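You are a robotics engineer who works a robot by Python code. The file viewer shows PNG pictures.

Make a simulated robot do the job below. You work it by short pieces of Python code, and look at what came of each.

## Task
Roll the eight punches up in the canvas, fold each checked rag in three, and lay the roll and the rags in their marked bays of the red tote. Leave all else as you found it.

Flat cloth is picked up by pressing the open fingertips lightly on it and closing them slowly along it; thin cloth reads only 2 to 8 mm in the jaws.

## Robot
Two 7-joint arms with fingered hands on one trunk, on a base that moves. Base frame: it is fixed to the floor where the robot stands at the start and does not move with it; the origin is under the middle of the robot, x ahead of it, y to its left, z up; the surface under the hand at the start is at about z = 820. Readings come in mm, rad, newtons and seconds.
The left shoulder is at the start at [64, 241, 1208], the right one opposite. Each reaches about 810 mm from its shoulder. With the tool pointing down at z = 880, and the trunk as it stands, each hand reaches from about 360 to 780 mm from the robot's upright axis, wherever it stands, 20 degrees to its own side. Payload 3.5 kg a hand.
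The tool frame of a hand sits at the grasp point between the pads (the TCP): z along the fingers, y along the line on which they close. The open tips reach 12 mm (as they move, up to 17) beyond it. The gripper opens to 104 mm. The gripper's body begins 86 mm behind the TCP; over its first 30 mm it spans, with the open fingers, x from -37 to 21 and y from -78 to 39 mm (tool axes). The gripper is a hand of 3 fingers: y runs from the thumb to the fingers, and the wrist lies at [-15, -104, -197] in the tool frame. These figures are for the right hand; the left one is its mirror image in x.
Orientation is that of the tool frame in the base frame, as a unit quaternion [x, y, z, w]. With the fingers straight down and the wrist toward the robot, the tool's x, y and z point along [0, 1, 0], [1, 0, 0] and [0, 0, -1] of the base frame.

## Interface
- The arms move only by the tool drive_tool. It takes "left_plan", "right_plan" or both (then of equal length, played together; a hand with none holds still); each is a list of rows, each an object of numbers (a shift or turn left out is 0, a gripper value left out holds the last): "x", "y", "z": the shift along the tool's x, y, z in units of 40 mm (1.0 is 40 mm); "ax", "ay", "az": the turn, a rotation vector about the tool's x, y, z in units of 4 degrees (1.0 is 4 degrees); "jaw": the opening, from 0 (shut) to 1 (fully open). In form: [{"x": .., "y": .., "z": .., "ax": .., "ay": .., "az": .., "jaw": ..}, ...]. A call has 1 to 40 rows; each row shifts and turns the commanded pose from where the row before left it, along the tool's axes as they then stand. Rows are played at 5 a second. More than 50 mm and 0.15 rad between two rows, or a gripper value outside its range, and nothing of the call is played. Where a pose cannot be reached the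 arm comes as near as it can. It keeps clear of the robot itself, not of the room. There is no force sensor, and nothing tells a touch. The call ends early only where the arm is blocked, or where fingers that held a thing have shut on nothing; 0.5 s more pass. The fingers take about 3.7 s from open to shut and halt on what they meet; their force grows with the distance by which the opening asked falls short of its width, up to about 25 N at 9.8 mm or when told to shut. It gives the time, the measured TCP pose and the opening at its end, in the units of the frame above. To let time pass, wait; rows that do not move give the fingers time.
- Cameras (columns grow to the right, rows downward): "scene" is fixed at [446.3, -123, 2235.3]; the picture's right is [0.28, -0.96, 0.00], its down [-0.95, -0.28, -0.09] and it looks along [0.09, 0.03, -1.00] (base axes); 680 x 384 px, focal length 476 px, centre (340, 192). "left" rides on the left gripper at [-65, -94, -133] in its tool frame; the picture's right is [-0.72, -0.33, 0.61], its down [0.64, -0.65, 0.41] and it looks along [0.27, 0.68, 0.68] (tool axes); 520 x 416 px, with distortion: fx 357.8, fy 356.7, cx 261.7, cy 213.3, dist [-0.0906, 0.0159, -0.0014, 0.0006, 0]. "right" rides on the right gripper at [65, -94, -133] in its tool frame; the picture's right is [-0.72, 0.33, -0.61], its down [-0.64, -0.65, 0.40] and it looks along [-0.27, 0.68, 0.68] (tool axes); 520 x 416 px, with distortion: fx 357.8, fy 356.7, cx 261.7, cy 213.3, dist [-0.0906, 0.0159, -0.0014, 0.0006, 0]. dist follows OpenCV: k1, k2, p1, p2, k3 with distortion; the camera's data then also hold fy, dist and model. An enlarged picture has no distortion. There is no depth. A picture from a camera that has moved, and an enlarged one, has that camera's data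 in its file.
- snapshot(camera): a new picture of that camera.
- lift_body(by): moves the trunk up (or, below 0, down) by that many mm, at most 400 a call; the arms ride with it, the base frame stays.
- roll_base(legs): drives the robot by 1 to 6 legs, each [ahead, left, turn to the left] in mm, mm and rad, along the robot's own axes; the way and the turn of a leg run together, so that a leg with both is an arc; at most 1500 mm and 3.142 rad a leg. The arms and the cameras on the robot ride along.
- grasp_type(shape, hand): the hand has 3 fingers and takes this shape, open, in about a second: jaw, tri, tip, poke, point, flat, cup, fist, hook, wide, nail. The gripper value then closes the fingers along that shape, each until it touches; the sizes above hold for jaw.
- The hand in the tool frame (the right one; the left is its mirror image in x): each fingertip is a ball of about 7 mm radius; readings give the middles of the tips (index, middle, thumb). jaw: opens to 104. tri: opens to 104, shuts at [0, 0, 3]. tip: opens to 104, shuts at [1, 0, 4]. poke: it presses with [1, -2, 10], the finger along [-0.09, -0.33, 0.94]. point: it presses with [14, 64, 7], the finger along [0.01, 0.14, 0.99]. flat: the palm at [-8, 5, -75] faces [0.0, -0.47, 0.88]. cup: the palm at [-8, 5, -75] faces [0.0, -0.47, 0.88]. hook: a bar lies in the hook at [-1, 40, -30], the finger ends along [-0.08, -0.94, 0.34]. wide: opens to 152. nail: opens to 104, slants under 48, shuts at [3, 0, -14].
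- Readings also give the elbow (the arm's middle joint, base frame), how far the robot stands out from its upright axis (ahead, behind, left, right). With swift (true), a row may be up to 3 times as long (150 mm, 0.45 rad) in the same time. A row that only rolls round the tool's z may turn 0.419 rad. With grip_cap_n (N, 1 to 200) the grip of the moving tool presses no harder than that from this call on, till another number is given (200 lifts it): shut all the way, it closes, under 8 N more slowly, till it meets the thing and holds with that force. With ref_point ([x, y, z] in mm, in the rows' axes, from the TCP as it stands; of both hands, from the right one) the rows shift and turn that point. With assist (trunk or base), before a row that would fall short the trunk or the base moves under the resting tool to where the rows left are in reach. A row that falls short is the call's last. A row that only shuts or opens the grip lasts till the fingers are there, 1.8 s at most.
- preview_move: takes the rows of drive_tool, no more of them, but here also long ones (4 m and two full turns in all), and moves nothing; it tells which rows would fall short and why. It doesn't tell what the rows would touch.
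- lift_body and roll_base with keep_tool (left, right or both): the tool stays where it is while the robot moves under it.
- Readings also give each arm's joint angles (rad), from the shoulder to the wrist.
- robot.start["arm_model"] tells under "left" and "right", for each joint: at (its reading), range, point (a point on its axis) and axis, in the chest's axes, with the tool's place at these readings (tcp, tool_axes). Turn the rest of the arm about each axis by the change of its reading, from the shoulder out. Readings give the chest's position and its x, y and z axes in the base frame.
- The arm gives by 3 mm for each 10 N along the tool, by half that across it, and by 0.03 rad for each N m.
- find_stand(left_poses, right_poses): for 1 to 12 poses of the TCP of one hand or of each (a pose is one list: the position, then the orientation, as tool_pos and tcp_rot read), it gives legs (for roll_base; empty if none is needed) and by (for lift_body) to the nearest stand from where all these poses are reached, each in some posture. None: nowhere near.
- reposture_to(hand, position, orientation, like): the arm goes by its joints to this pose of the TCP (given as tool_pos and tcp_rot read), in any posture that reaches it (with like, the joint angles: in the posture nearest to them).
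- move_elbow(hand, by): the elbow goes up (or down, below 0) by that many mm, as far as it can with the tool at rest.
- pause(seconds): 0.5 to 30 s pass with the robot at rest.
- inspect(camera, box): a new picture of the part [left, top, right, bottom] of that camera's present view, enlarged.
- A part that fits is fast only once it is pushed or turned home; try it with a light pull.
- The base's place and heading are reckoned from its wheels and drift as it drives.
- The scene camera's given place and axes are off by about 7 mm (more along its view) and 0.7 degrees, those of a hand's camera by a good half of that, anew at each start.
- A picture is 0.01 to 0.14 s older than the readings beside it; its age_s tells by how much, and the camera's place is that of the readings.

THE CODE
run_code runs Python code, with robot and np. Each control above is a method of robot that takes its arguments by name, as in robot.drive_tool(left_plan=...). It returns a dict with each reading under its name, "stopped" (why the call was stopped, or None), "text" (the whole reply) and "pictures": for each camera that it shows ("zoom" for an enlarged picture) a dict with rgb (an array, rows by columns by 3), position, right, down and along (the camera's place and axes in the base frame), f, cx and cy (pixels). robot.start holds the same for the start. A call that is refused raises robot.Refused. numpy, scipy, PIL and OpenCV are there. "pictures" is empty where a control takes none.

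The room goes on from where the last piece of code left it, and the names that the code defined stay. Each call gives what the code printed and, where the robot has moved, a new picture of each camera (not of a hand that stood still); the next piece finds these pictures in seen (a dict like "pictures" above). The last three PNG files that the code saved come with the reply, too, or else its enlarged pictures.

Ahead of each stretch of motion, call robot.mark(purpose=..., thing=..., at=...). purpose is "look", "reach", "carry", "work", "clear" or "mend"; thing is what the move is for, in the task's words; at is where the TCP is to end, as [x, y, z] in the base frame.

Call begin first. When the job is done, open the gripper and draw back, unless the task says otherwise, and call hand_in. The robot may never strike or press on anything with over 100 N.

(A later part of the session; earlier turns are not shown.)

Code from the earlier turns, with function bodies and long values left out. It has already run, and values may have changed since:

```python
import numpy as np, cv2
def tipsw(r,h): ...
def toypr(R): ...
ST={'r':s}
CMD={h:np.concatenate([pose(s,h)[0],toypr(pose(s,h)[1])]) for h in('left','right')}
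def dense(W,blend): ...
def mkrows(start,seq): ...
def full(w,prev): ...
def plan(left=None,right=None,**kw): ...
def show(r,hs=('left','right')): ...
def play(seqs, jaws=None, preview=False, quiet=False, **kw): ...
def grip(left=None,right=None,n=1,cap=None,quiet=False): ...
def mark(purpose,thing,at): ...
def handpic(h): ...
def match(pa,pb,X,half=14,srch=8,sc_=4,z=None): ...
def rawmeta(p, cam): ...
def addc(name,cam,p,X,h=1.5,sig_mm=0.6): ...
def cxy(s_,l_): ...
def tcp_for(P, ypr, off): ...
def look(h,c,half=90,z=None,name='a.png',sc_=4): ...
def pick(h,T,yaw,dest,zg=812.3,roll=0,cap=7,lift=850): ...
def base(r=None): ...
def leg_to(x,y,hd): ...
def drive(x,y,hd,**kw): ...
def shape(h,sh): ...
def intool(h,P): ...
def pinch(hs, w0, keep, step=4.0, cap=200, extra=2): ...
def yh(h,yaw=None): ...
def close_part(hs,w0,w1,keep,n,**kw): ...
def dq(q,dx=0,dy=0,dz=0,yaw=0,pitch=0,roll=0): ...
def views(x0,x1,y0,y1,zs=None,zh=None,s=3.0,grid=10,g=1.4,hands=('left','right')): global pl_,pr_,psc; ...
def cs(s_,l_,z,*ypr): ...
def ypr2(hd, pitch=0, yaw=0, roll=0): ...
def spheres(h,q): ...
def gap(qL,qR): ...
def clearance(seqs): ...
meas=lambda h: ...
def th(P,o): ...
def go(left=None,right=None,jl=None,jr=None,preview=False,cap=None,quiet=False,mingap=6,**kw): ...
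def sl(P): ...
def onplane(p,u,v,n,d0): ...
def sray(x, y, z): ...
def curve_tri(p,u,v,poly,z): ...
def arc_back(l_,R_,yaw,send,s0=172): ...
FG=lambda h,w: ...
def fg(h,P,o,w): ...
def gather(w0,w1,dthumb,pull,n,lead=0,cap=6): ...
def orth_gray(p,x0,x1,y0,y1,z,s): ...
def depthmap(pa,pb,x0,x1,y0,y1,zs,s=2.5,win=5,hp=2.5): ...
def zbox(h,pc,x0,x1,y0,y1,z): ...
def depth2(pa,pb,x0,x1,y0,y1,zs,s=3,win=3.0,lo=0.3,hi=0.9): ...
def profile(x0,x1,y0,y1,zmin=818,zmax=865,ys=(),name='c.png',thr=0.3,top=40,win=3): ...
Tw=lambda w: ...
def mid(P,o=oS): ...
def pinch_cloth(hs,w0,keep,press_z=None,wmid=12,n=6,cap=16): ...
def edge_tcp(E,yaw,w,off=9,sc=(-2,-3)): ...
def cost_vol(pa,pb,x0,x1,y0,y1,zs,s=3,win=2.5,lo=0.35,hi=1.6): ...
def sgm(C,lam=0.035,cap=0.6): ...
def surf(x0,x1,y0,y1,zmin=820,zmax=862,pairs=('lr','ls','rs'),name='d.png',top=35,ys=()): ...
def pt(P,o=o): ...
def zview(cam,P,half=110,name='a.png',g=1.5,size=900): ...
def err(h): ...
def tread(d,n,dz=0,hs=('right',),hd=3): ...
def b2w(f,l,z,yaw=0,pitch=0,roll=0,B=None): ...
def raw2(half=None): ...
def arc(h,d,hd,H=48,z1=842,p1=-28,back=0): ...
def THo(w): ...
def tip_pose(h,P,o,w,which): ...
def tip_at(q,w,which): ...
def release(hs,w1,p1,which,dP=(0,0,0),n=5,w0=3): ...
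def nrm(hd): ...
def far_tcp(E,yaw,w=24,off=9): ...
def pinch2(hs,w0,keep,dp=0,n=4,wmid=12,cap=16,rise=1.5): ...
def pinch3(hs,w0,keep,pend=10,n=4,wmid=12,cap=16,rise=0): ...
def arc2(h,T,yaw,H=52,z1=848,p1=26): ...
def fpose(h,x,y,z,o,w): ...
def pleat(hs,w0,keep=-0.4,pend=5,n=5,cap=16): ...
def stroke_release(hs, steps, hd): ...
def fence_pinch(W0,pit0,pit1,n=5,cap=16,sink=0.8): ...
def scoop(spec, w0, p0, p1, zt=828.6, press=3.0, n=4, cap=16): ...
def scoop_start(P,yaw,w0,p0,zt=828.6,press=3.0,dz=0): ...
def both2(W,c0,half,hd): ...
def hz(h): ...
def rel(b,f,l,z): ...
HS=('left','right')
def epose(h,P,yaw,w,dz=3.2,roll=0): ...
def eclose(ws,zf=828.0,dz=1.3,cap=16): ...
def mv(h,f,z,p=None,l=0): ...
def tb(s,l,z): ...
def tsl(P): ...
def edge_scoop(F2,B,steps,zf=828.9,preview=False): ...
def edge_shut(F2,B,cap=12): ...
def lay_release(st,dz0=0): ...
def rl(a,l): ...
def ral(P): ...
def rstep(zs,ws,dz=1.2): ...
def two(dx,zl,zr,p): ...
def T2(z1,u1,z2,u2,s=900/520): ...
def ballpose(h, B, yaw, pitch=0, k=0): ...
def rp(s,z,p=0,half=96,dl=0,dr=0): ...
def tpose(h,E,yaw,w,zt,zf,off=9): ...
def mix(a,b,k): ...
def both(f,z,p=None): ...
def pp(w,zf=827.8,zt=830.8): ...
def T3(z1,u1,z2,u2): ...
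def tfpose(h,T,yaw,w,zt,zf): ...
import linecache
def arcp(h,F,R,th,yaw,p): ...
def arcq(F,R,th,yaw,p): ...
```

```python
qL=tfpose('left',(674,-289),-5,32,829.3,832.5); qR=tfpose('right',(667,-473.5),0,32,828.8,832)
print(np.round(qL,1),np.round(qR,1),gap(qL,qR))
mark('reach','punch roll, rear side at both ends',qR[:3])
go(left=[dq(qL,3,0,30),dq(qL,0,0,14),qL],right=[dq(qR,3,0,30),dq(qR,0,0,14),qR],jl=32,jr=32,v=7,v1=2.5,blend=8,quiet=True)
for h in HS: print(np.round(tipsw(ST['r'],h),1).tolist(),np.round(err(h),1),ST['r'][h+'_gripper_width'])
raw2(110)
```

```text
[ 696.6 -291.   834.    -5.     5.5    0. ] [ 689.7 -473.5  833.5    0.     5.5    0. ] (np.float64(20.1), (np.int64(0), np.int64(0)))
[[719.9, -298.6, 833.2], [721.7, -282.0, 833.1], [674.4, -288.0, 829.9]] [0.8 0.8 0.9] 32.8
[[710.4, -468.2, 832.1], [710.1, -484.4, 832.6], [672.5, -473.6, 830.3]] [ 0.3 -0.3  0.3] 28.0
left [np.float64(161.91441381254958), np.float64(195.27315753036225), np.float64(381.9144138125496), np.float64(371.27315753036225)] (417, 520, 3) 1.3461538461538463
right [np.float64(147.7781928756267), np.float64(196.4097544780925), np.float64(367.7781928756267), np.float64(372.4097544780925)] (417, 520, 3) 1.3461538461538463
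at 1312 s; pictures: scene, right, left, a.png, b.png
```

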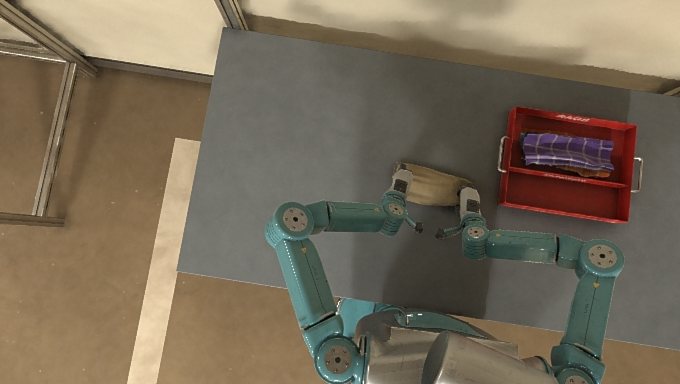

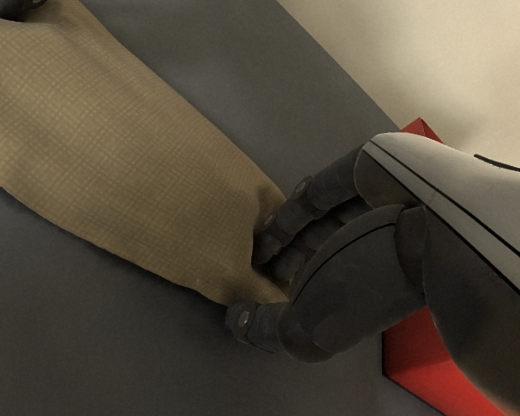

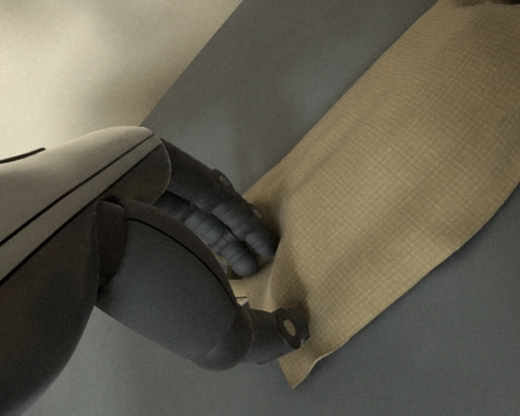

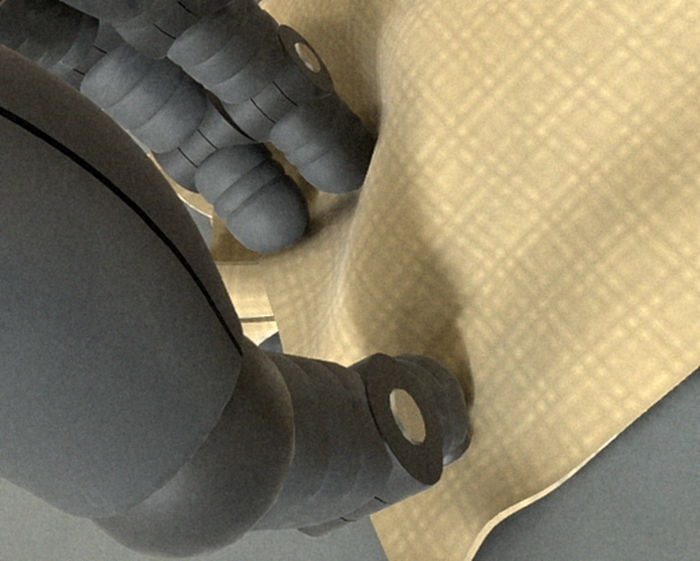

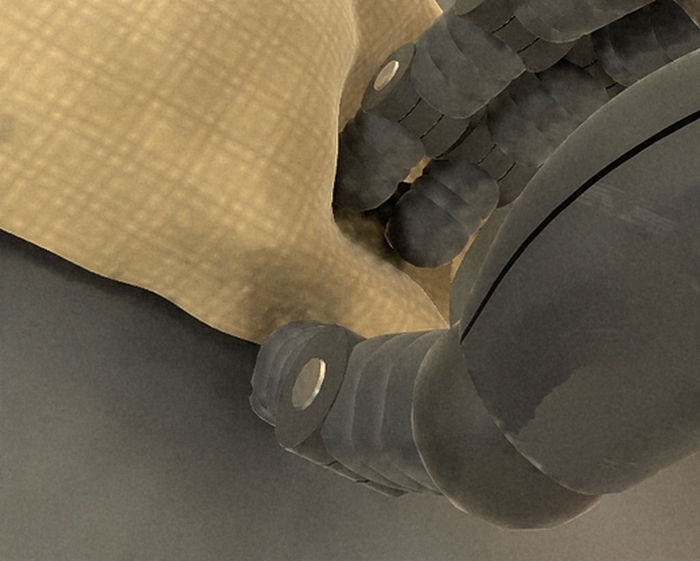

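```python
pleat(HS,30,keep=0.55,pend=2,n=6,cap=22)
for h in HS: print(ST['r'][h+'_fingertips'])
mark('work','punch roll, rolled forward',(700,-474,856))
go(left=[dq(CMD['left'],3,0,23)],right=[dq(CMD['right'],3,0,22)],v=5,v0=3,v1=3,cap=23)
for h in HS: print(ST['r'][h+'_fingertips'])
raw2(130)
zs=zview('scene',[700,-345,835],36,'c.png',g=1.6,size=1000)
```

```text
mid [831.1 830.9 831. ] [ 0.1  1.5 -1.1]
mid [831.3 831.7 831.4] [-0.1  0.  -0.3]
L t 1314.8 pos [ 701.4 -291.2  833.5] ypr [-5.4  7.4 -0.1] err [-0.1  0.2 -0.5] w 4.2 el [497.0, -29.0, 1146.0] q [1.5, 0.59, -2.01, 1.92, 0.32, -1.05, 1.7]
R t 1314.8 pos [ 694.9 -473.8  833.3] ypr [0.  7.5 0. ] err [ 0.3 -0.3 -0.2] w 7.0 el [574.0, -749.1, 1117.0] q [1.4, 0.41, -1.92, 1.91, 0.36, -1.43, 1.9]
[[-2.0, 8.1, 3.3], [10.4, 5.1, 2.3], [1.0, -6.5, 1.1]]
[[6.9, 8.7, 2.5], [-11.6, 7.9, 3.2], [0.5, -6.6, 1.2]]
L t 1316.5 pos [ 704.9 -289.6  855.4] ypr [-5.2  7.3  0.2] err [ 0.4  1.8 -1.6] w 3.0 el [499.0, -25.0, 1162.0] q [1.57, 0.6, -2.01, 1.96, 0.39, -1.06, 1.68]
R t 1316.5 pos [ 697.9 -473.4  855. ] ypr [0.  7.5 0. ] err [ 0.3  0.1 -0.5] w 0.8 el [579.0, -752.0, 1131.0] q [1.46, 0.43, -1.91, 1.95, 0.42, -1.45, 1.88]
[[-3.4, 8.8, 4.1], [10.4, 5.1, 2.3], [-0.3, -6.6, 2.2]]
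[[9.9, 7.3, 2.4], [-11.7, 7.0, 3.7], [-0.3, -5.1, 1.9]]
left [np.float64(141.7082225618613), np.float64(179.4594335612088), np.float64(401.7082225618613), np.float64(387.4594335612088)] (417, 520, 3) 1.3461538461538463
right [np.float64(127.75759542938232), np.float64(180.4381425203744), np.float64(387.7575954293823), np.float64(388.4381425203744)] (417, 520, 3) 1.3461538461538463
scene [np.float64(397.20279838284466), np.float64(155.7983517415914), np.float64(469.20279838284466), np.float64(213.39835174159143)] (384, 680, 3) 1.4705882352941178
at 1317 s; pictures: scene, right, left, a.png, b.png, c.png
```

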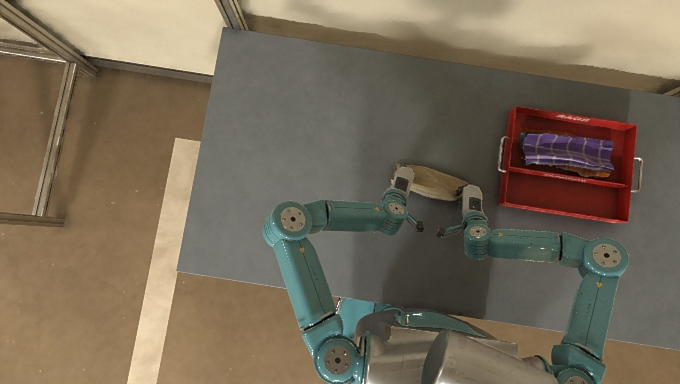

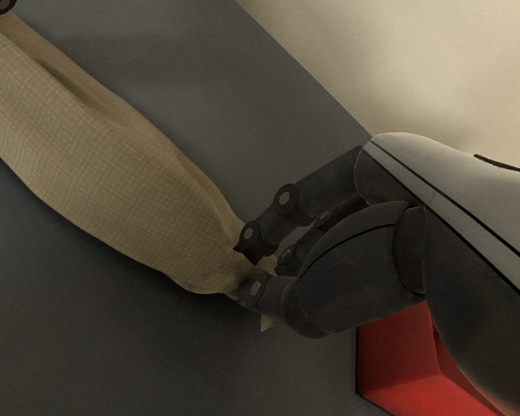

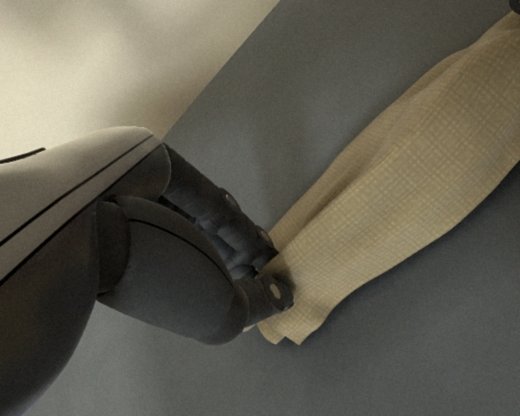

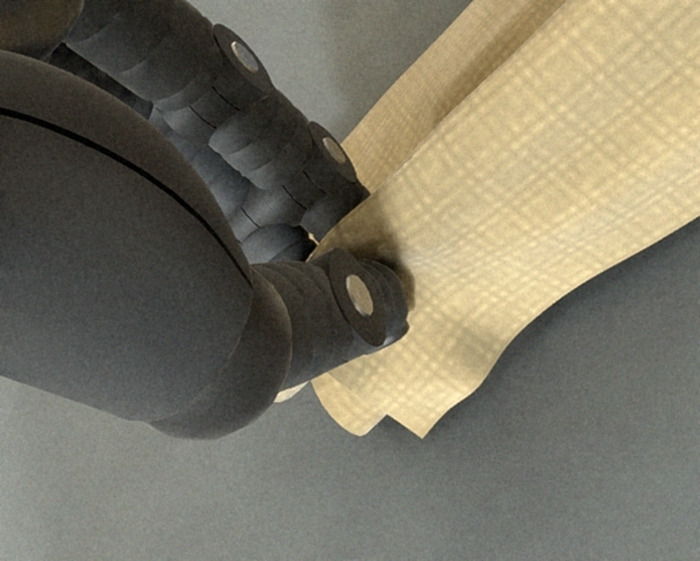

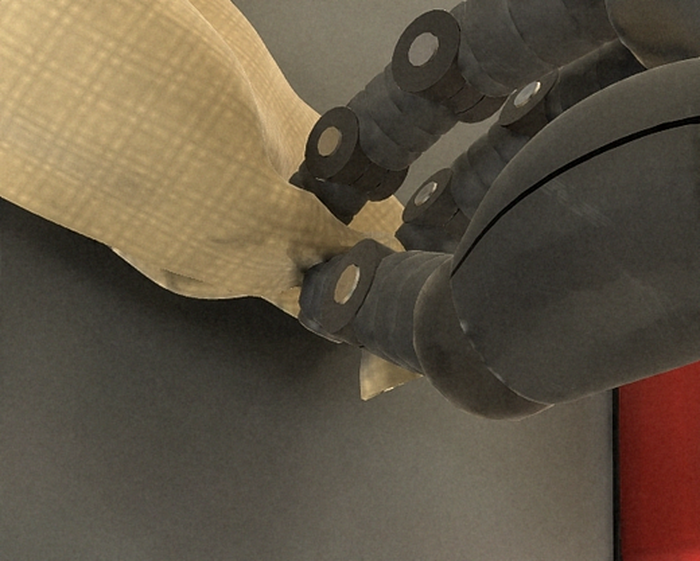

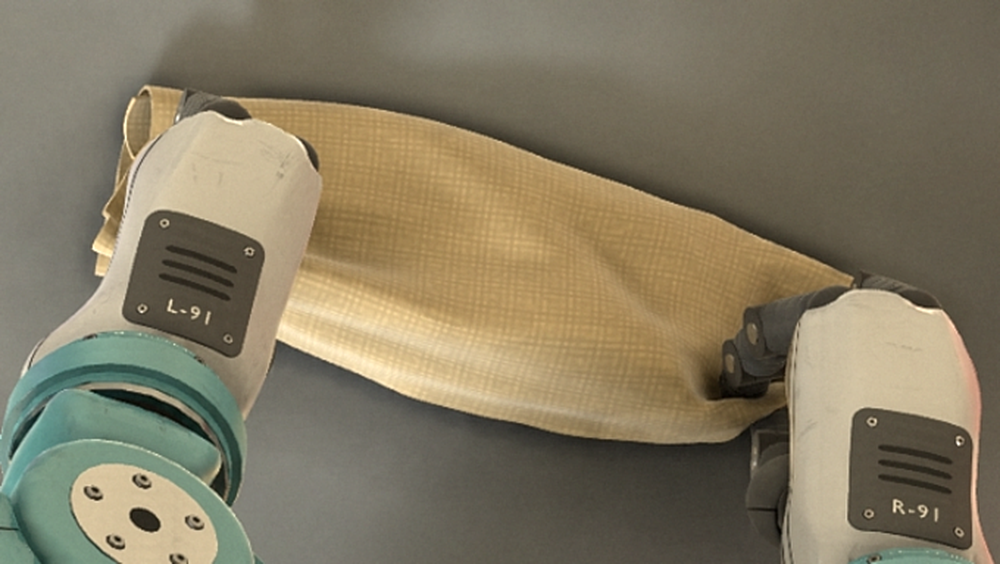

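```python
mark('work','punch roll, rolled forward',(722,-475,876))
go(left=[(713,-292,870,-5,6,0),(730,-293,878,-5,4,0)],right=[(706,-474,869,0,6,0),(722,-475,876,0,4,0)],v=5,v0=3,v1=3,cap=23,blend=10)
for h in HS: print(ST['r'][h+'_fingertips'])
views(640,840,-530,-240,zs=835,zh=830,s=3.2)
```

```text
L t 1318.5 pos [ 730.7 -291.4  876.5] ypr [-4.9  4.  -0.2] err [ 0.7  1.6 -1.5] w 2.8 el [507.0, -34.0, 1181.0] q [1.64, 0.57, -1.98, 1.86, 0.6, -1.0, 1.55]
R t 1318.5 pos [ 722.5 -475.3  875.8] ypr [-0.1  4.4  0. ] err [ 0.5 -0.3 -0.2] w 0.0 el [581.0, -757.0, 1147.0] q [1.51, 0.44, -1.84, 1.89, 0.56, -1.38, 1.77]
[[-3.4, 8.8, 4.1], [10.4, 5.1, 2.3], [-0.3, -6.6, 2.2]]
[[12.9, 4.2, 3.5], [-11.5, 6.5, 3.4], [1.1, -4.4, 1.4]]
[ 623.5 -345.5 1002.6] [ 615.3 -407.7 1005. ]
at 1319 s; pictures: scene, right, left, c.png, a.png, b.png
```

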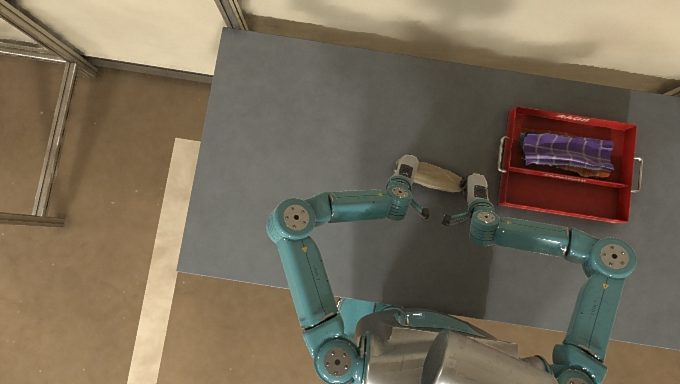

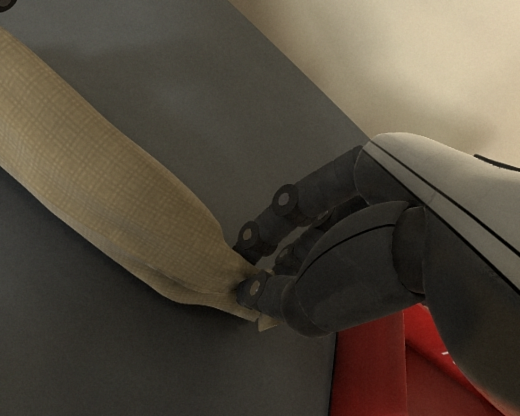

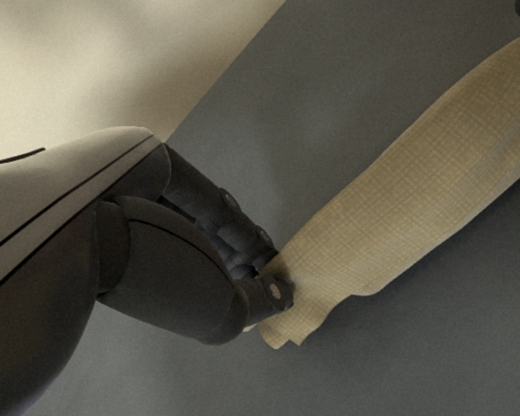

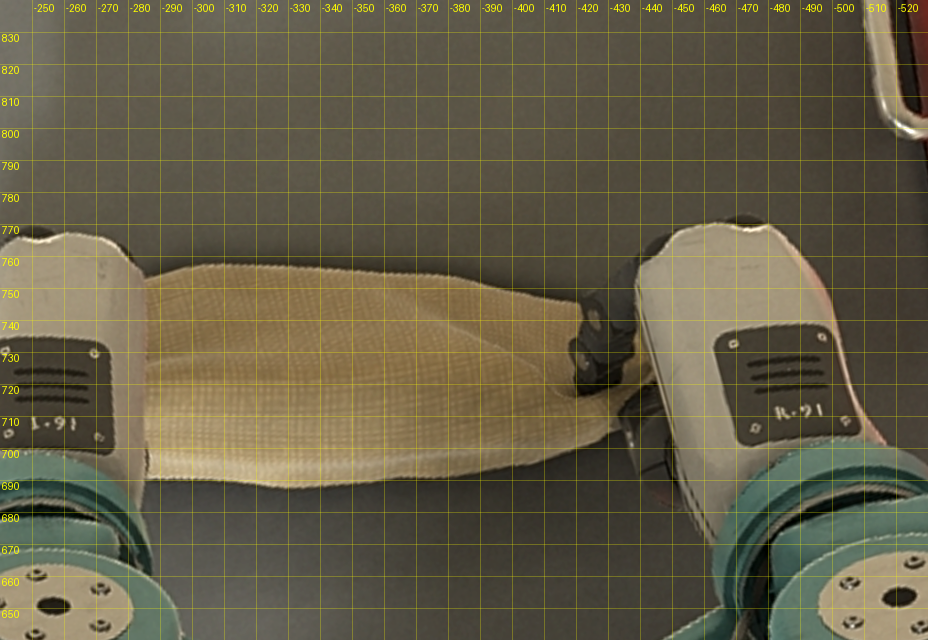

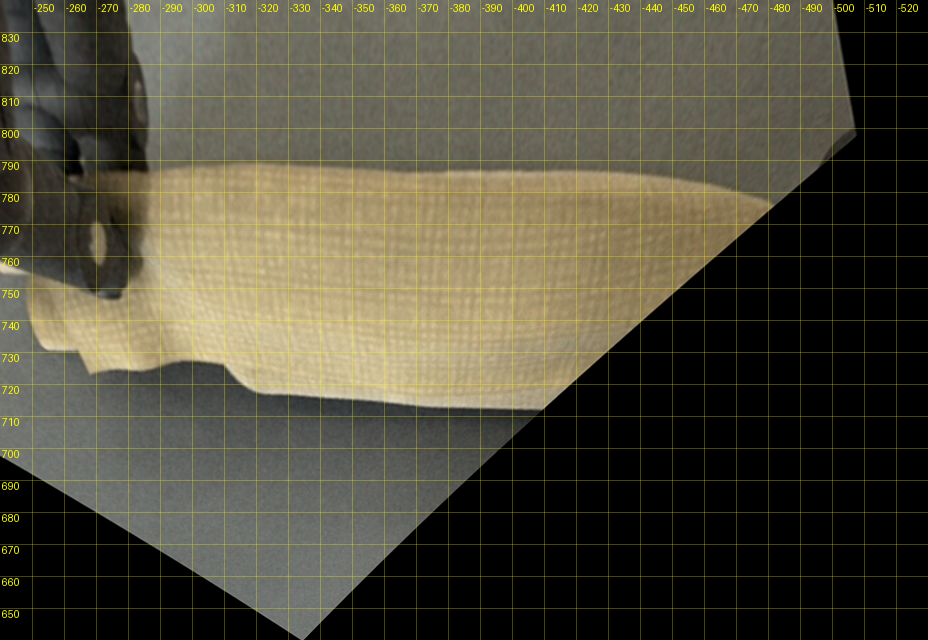

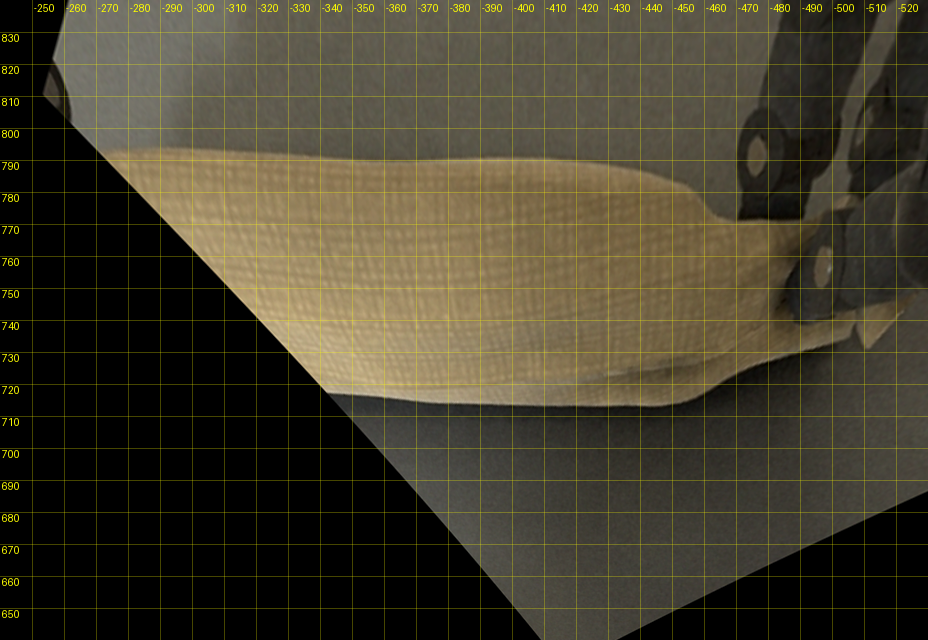

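```python
mark('work','punch roll, rolled forward',(741,-476,847))
go(left=[(747,-294,869,-5,2,0),(753,-294,848,-5,0,0)],right=[(737,-476,867,0,2,0),(742,-477,847,0,0,0)],v=5,v0=3,v1=3,cap=23,blend=10,quiet=True)
mark('clear','punch roll',(742,-480,884))
play({h:np.array([CMD[h]]*3) for h in HS},{h:{0:12,1:20,2:28} for h in HS},quiet=True)
go(left=[dq(CMD['left'],0,2,20),(750,-287,886,-8,0,0)],right=[dq(CMD['right'],0,-2,20),(740,-482,886,0,0,0)],jl={1:80},jr={1:80},v=10,v1=4,blend=10)
views(640,840,-530,-240,zs=835,zh=830,s=3.2)
```

```text
L t 1324.0 pos [ 750.8 -285.3  884.2] ypr [-7.7  0.1  0.1] err [ 0.8  1.7 -1.8] w 79.8 el [513.0, -41.0, 1198.0] q [1.71, 0.54, -2.01, 1.74, 0.8, -0.89, 1.37]
R t 1324.0 pos [ 740.6 -482.3  885.3] ypr [ 0.2  0.2 -0. ] err [ 0.6 -0.3 -0.7] w 81.0 el [582.0, -761.0, 1159.0] q [1.55, 0.46, -1.81, 1.81, 0.7, -1.31, 1.65]
[ 649.8 -336.  1016.5] [ 642.4 -415.3 1022.1]
at 1324 s; pictures: scene, right, left, c.png, a.png, b.png
```

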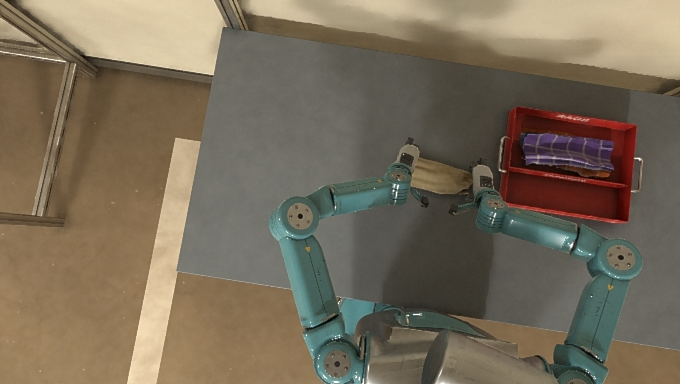

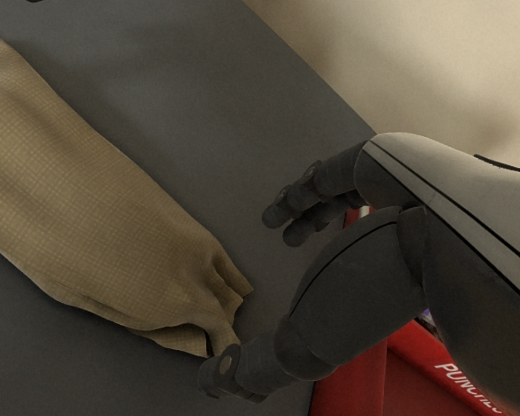

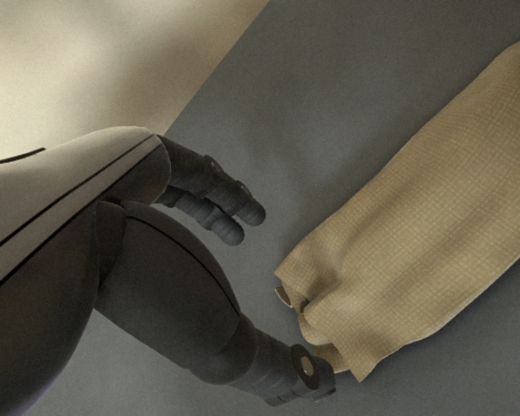

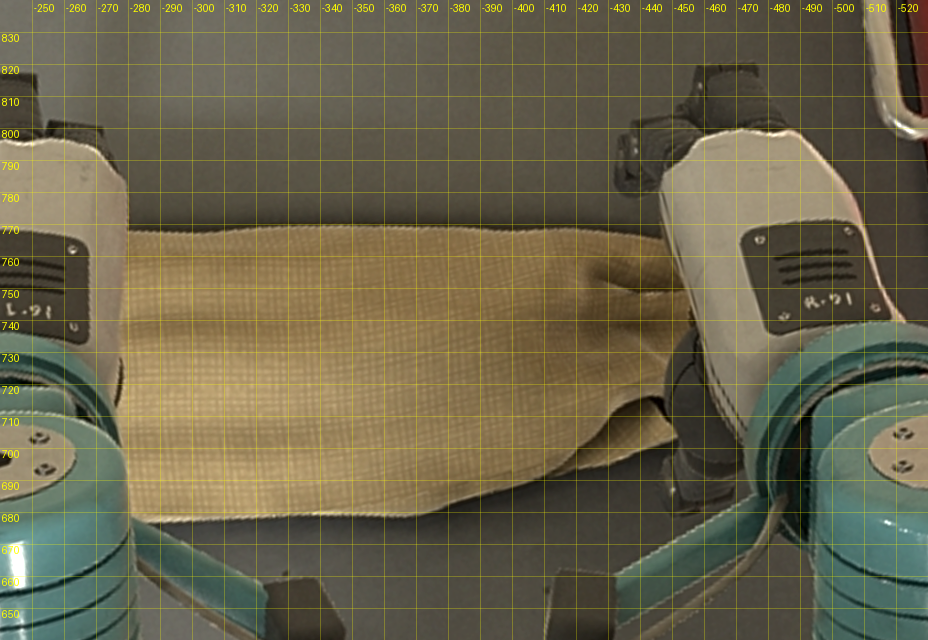

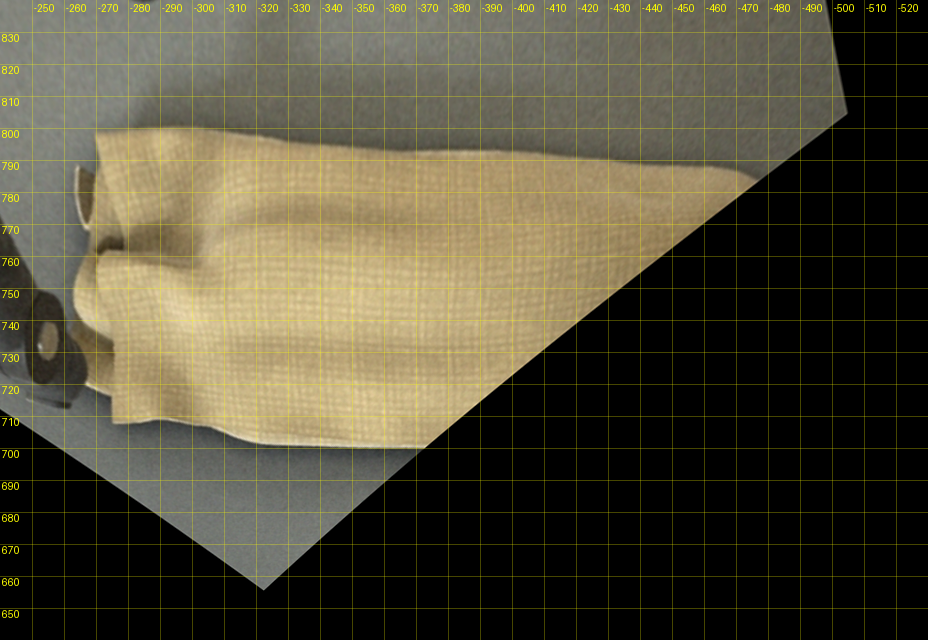

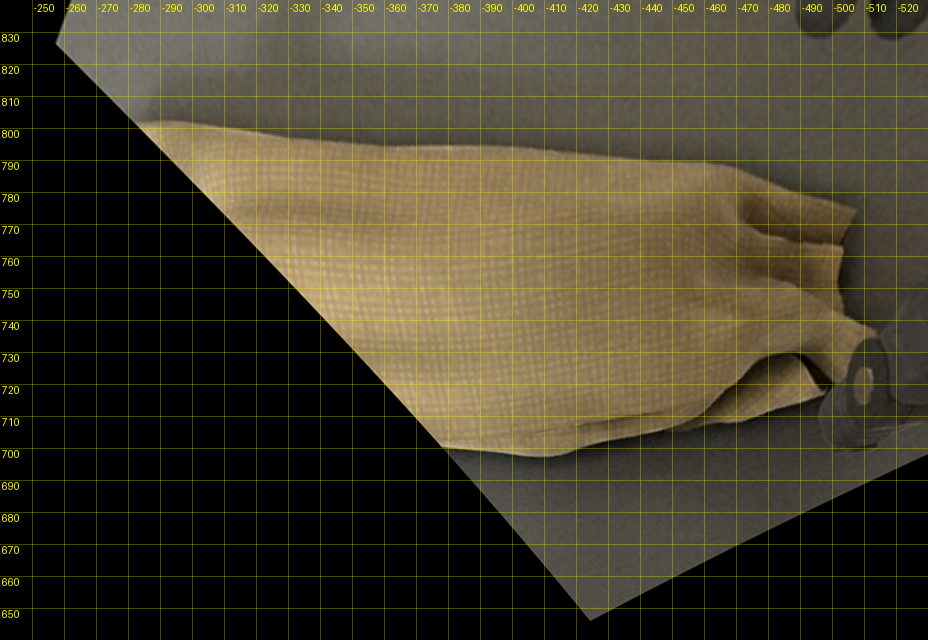

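```python
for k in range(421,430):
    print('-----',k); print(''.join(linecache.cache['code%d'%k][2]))
zl=zview('left',[755,-275,832],75,'a.png',g=1.6,size=1000)
zr=zview('right',[740,-470,832],90,'b.png',g=2.0,size=1000)
zs=zview('scene',[730,-345,835],36,'c.png',g=1.6,size=1000)
```

```text
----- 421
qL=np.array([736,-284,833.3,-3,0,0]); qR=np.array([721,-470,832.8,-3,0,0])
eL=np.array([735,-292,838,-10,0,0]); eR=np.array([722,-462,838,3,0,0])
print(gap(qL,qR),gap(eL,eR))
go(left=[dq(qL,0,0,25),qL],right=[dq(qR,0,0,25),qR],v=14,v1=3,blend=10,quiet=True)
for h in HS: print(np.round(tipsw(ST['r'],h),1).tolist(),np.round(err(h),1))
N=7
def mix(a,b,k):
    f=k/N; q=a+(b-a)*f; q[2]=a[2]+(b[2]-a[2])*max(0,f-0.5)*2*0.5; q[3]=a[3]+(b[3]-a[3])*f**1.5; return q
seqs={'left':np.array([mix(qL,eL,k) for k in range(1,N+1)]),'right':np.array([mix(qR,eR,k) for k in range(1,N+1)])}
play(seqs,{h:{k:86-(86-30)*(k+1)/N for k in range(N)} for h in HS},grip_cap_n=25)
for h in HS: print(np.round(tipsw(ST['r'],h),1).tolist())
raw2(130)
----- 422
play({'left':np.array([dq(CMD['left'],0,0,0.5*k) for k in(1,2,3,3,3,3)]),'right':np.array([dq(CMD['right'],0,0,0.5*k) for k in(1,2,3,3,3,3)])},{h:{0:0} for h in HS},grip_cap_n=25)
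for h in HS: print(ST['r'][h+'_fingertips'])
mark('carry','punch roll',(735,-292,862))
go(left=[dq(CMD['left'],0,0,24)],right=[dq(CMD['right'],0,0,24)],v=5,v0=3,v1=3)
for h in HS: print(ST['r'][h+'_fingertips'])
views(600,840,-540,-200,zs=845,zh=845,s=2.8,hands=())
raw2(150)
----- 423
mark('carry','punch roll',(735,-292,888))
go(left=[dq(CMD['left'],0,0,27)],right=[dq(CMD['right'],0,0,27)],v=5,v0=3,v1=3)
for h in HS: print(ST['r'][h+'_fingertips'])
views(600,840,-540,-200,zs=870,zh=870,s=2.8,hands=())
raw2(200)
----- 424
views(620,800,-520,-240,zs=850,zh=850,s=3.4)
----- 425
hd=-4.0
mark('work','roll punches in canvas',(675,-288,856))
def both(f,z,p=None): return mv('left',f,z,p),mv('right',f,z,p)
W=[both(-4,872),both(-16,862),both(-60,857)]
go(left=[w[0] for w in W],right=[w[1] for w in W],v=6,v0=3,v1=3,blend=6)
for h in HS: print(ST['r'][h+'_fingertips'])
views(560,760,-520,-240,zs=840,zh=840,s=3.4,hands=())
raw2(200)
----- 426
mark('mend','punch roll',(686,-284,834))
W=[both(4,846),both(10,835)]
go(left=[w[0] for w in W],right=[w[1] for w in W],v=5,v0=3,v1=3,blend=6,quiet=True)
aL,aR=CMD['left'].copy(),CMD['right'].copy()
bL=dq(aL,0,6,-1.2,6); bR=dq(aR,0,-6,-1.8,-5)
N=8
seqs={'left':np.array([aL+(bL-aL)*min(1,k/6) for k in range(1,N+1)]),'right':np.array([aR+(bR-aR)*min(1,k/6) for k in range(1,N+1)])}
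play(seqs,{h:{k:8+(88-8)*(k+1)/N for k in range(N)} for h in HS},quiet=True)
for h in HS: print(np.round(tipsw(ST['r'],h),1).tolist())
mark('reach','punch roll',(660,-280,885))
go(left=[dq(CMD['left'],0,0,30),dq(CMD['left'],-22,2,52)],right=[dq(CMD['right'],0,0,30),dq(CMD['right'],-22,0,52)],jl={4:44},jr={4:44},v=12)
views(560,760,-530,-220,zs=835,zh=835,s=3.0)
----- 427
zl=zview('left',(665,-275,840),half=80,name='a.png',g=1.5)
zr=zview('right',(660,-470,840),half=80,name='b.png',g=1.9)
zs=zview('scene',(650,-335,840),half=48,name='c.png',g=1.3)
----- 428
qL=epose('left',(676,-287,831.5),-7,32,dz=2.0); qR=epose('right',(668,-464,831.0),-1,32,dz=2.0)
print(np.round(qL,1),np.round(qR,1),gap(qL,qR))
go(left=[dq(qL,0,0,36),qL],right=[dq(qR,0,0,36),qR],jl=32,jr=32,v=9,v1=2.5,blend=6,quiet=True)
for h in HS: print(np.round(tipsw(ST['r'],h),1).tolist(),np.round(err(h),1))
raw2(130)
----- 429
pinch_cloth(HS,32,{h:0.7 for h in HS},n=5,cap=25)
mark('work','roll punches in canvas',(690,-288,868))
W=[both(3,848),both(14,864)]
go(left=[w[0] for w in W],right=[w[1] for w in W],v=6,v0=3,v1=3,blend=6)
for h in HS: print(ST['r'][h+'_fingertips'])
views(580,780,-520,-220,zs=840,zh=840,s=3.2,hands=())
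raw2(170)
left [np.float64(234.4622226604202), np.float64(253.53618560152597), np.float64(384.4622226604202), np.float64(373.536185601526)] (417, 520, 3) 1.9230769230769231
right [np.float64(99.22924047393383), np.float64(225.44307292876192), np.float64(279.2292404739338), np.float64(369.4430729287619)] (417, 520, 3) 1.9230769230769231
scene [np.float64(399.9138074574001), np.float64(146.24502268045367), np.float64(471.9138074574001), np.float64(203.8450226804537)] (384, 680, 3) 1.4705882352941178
at 1324 s; pictures: a.png, b.png, c.png
```

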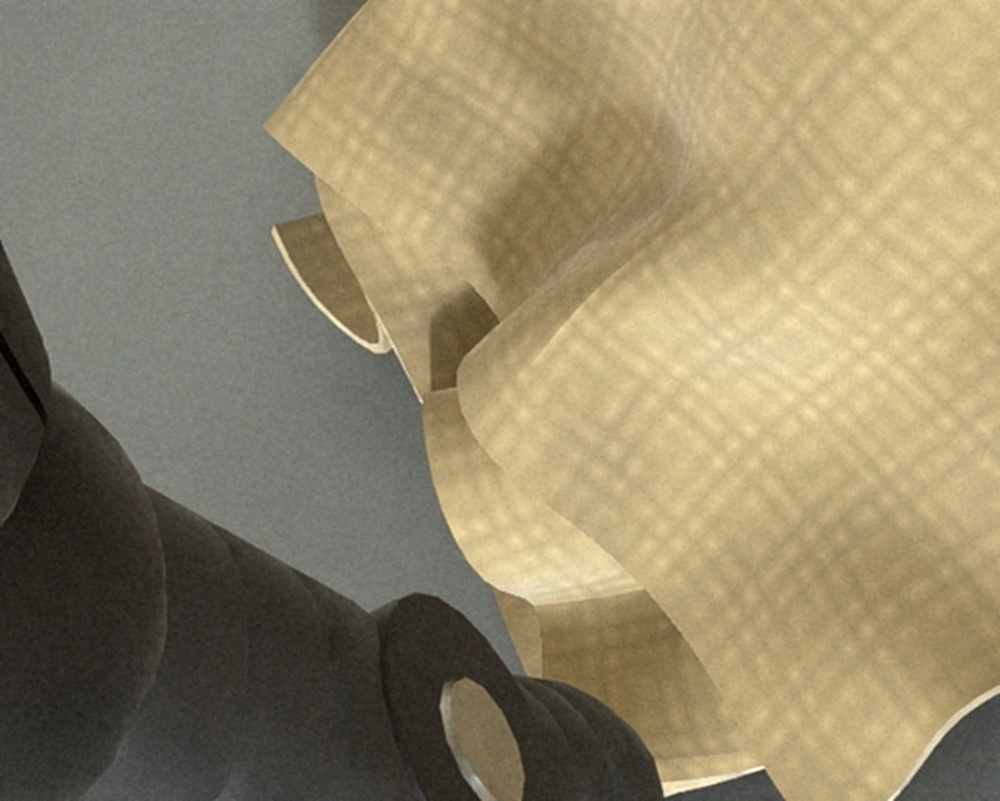

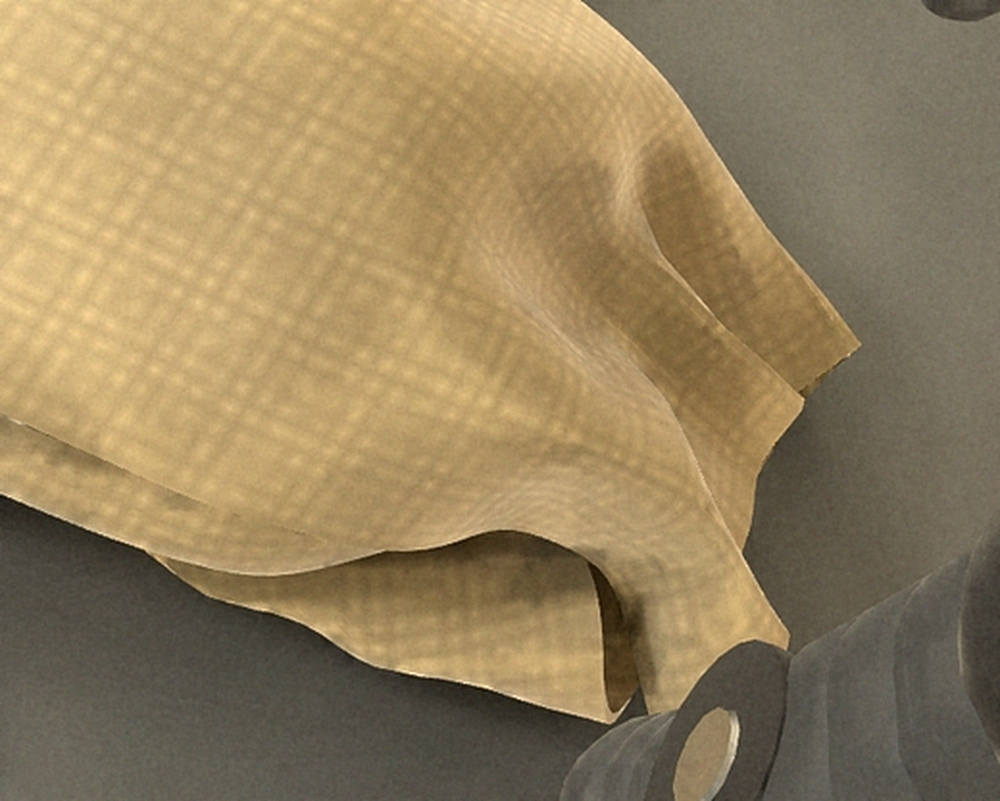

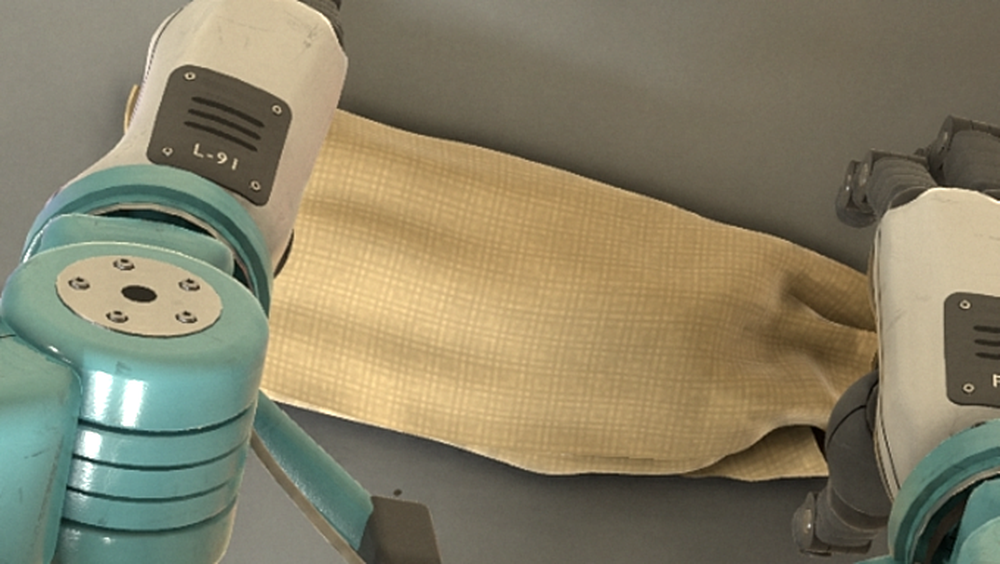

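```python
qL=np.array([752,-294,833.3,-4,0,0]); qR=np.array([744,-483,832.8,-4,0,0])
eL=np.array([751,-302,838,-10,0,0]); eR=np.array([744,-475,838,2,0,0])
print(gap(qL,qR),gap(eL,eR))
mark('reach','punch roll, both ends',qR[:3])
go(left=[dq(qL,0,0,28),qL],right=[dq(qR,0,0,28),qR],jl=98,jr=98,v=10,v1=3,blend=10,quiet=True)
for h in HS: print(np.round(tipsw(ST['r'],h),1).tolist(),np.round(err(h),1))
raw2(150)
```

```text
(np.float64(17.3), (np.int64(0), np.int64(0))) (np.float64(21.6), (np.int64(0), np.int64(0)))
[[805.6, -302.1, 828.3], [808.5, -284.6, 828.4], [695.1, -288.0, 830.6]] [ 0.2  1.6 -1. ]
[[800.2, -480.2, 828.2], [799.2, -498.5, 828.8], [687.3, -479.4, 830.8]] [ 0.3 -0.4 -0.1]
left [np.float64(121.81679202129669), np.float64(163.33168086733576), np.float64(421.8167920212967), np.float64(403.33168086733576)] (417, 520, 3) 1.3461538461538463
right [np.float64(108.22926489767315), np.float64(164.16483338124647), np.float64(408.22926489767315), np.float64(404.16483338124647)] (417, 520, 3) 1.3461538461538463
at 1326 s; pictures: scene, right, left, a.png, b.png
```

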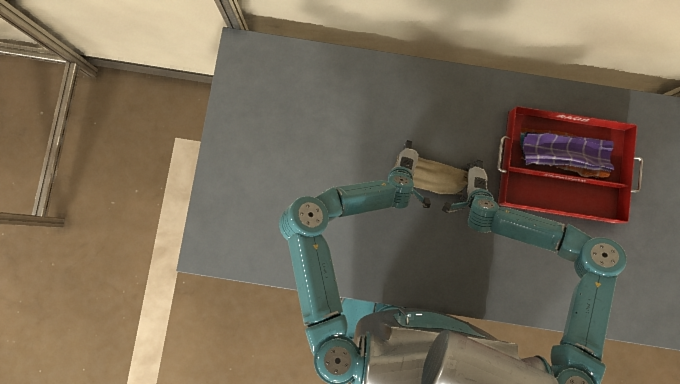

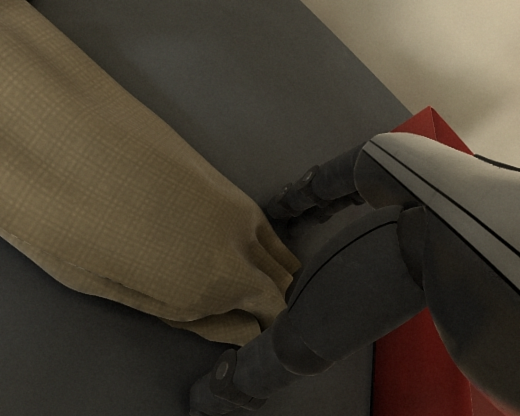

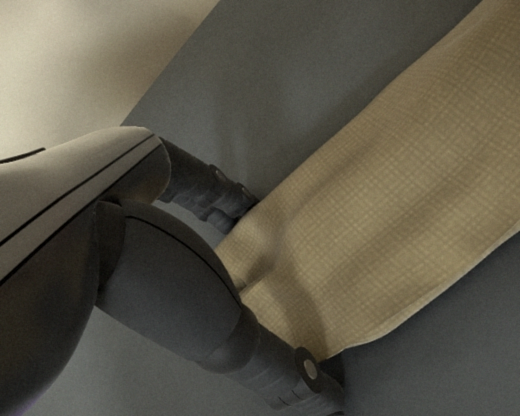

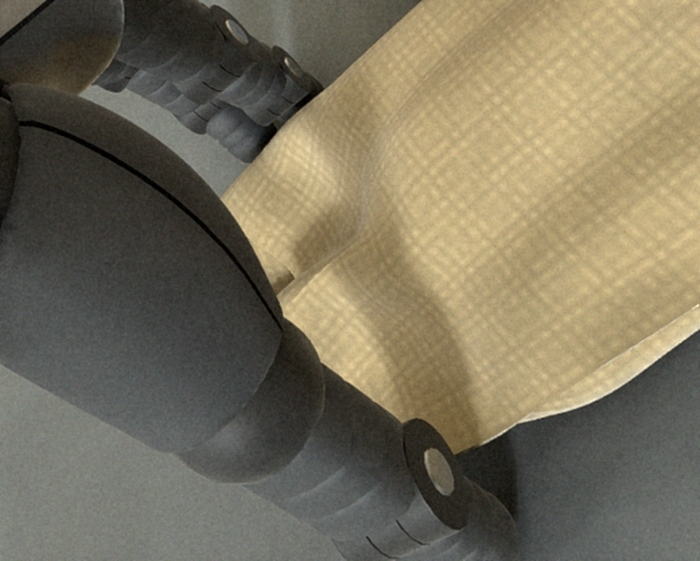

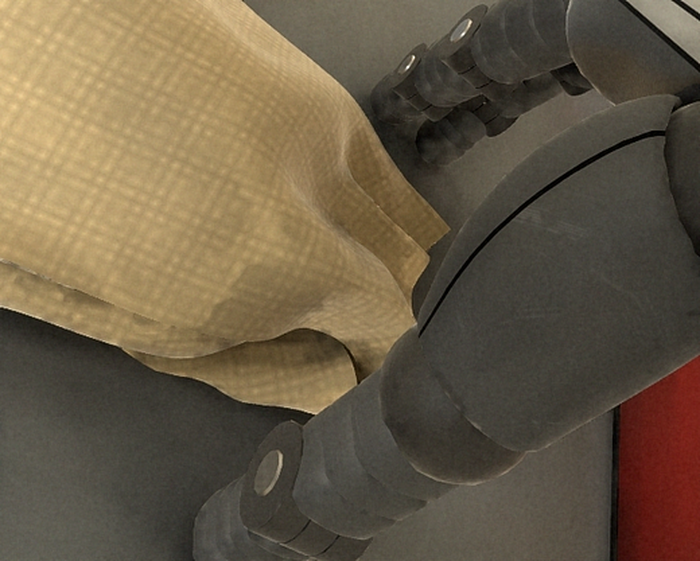

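```python
eL=np.array([751,-301.5,838,-10,0,0]); eR=np.array([744,-477,838,2,0,0])
N=8
def mix(a,b,k):
    f=k/N; q=a+(b-a)*f; q[2]=a[2]+(b[2]-a[2])*max(0,f-0.5)*2*0.5; q[3]=a[3]+(b[3]-a[3])*f**1.5; return q
seqs={'left':np.array([mix(qL,eL,k) for k in range(1,N+1)]),'right':np.array([mix(qR,eR,k) for k in range(1,N+1)])}
play(seqs,{h:{k:98-(98-30)*(k+1)/N for k in range(N)} for h in HS},grip_cap_n=25)
for h in HS: print(np.round(tipsw(ST['r'],h),1).tolist())
raw2(130)
```

```text
L t 1327.6 pos [ 751.5 -299.1  834.2] ypr [-10.    0.   -0.2] err [ 0.5  2.4 -1.4] w 20.8 el [520.0, -60.0, 1168.0] q [1.6, 0.47, -2.03, 1.62, 0.7, -0.81, 1.4]
R t 1327.6 pos [ 744.2 -477.8  834.8] ypr [ 1.9 -0.1 -0.1] err [ 0.2 -0.8 -0.6] w 32.0 el [579.0, -750.0, 1133.0] q [1.45, 0.42, -1.85, 1.69, 0.6, -1.2, 1.65]
[[764.7, -307.7, 832.0], [767.7, -290.6, 832.4], [747.1, -300.0, 834.6]]
[[766.0, -471.7, 831.6], [766.7, -487.9, 831.1], [721.6, -478.4, 831.9]]
left [np.float64(142.09316139777462), np.float64(179.24994777383392), np.float64(402.0931613977746), np.float64(387.2499477738339)] (417, 520, 3) 1.3461538461538463
right [np.float64(128.1340642621982), np.float64(180.38757331248723), np.float64(388.1340642621982), np.float64(388.38757331248723)] (417, 520, 3) 1.3461538461538463
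at 1328 s; pictures: scene, right, left, a.png, b.png
```

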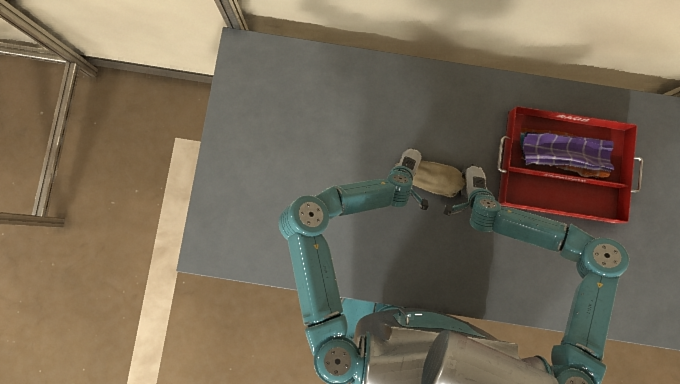

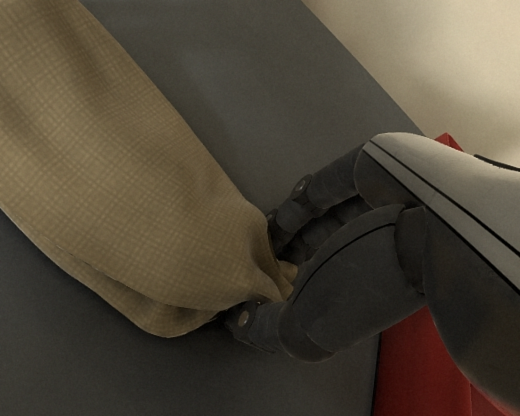

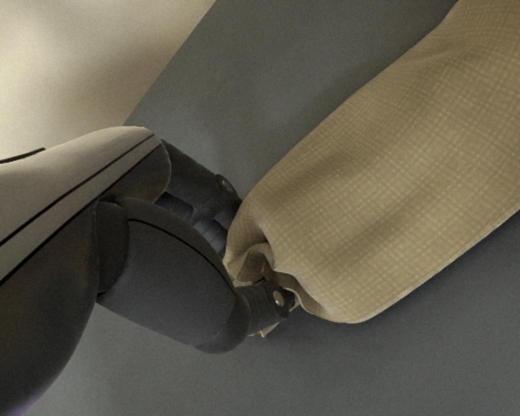

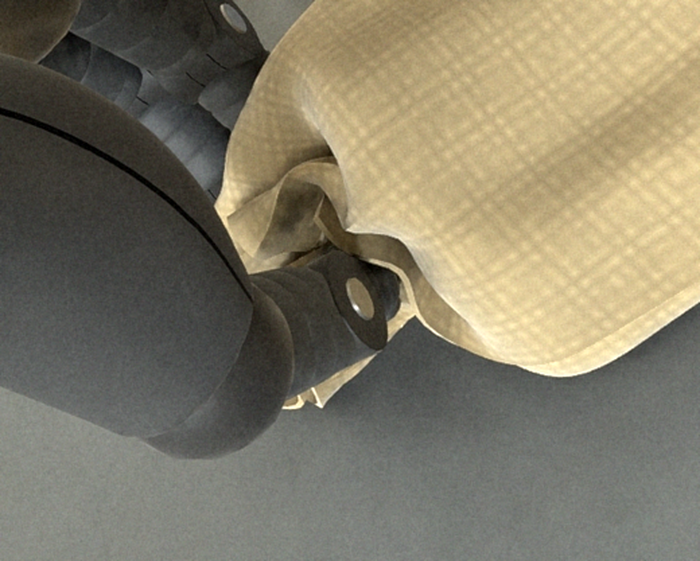

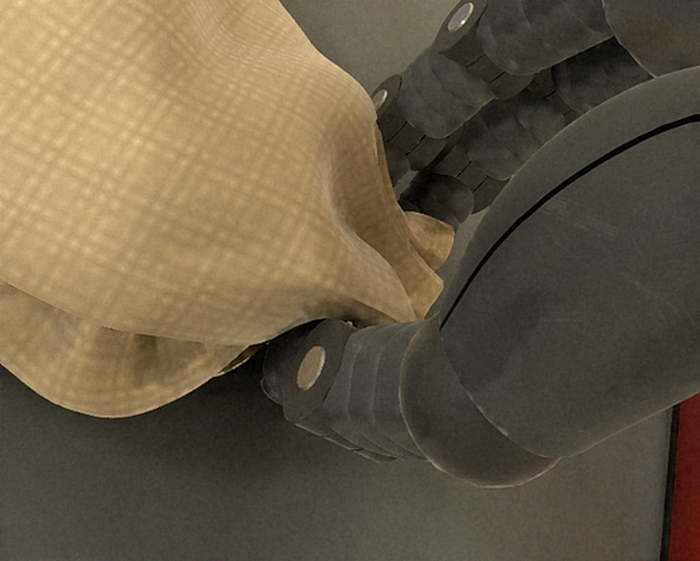

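```python
zl=zview('left',[750,-305,835],55,'a.png',g=1.6,size=1000)
zr=zview('right',[735,-470,835],70,'b.png',g=2.1,size=1000)
zs=zview('scene',[730,-345,835],36,'c.png',g=1.6,size=1000)
print(ST['r']['left_fingertips'],ST['r']['right_fingertips'])
```

```text
left [np.float64(225.6315414109647), np.float64(231.71915271970107), np.float64(335.6315414109647), np.float64(319.71915271970107)] (417, 520, 3) 1.9230769230769231
right [np.float64(169.98467414001732), np.float64(232.91460457731068), np.float64(309.9846741400173), np.float64(344.9146045773107)] (417, 520, 3) 1.9230769230769231
scene [np.float64(399.9138074574001), np.float64(146.24502268045367), np.float64(471.9138074574001), np.float64(203.8450226804537)] (384, 680, 3) 1.4705882352941178
[[-6.2, 14.5, 2.2], [11.2, 14.5, 1.8], [-1.7, -4.2, -0.4]] [[5.4, 22.0, 3.2], [-10.9, 22.1, 3.7], [0.2, -22.6, 2.9]]
at 1329 s; pictures: a.png, b.png, c.png
```

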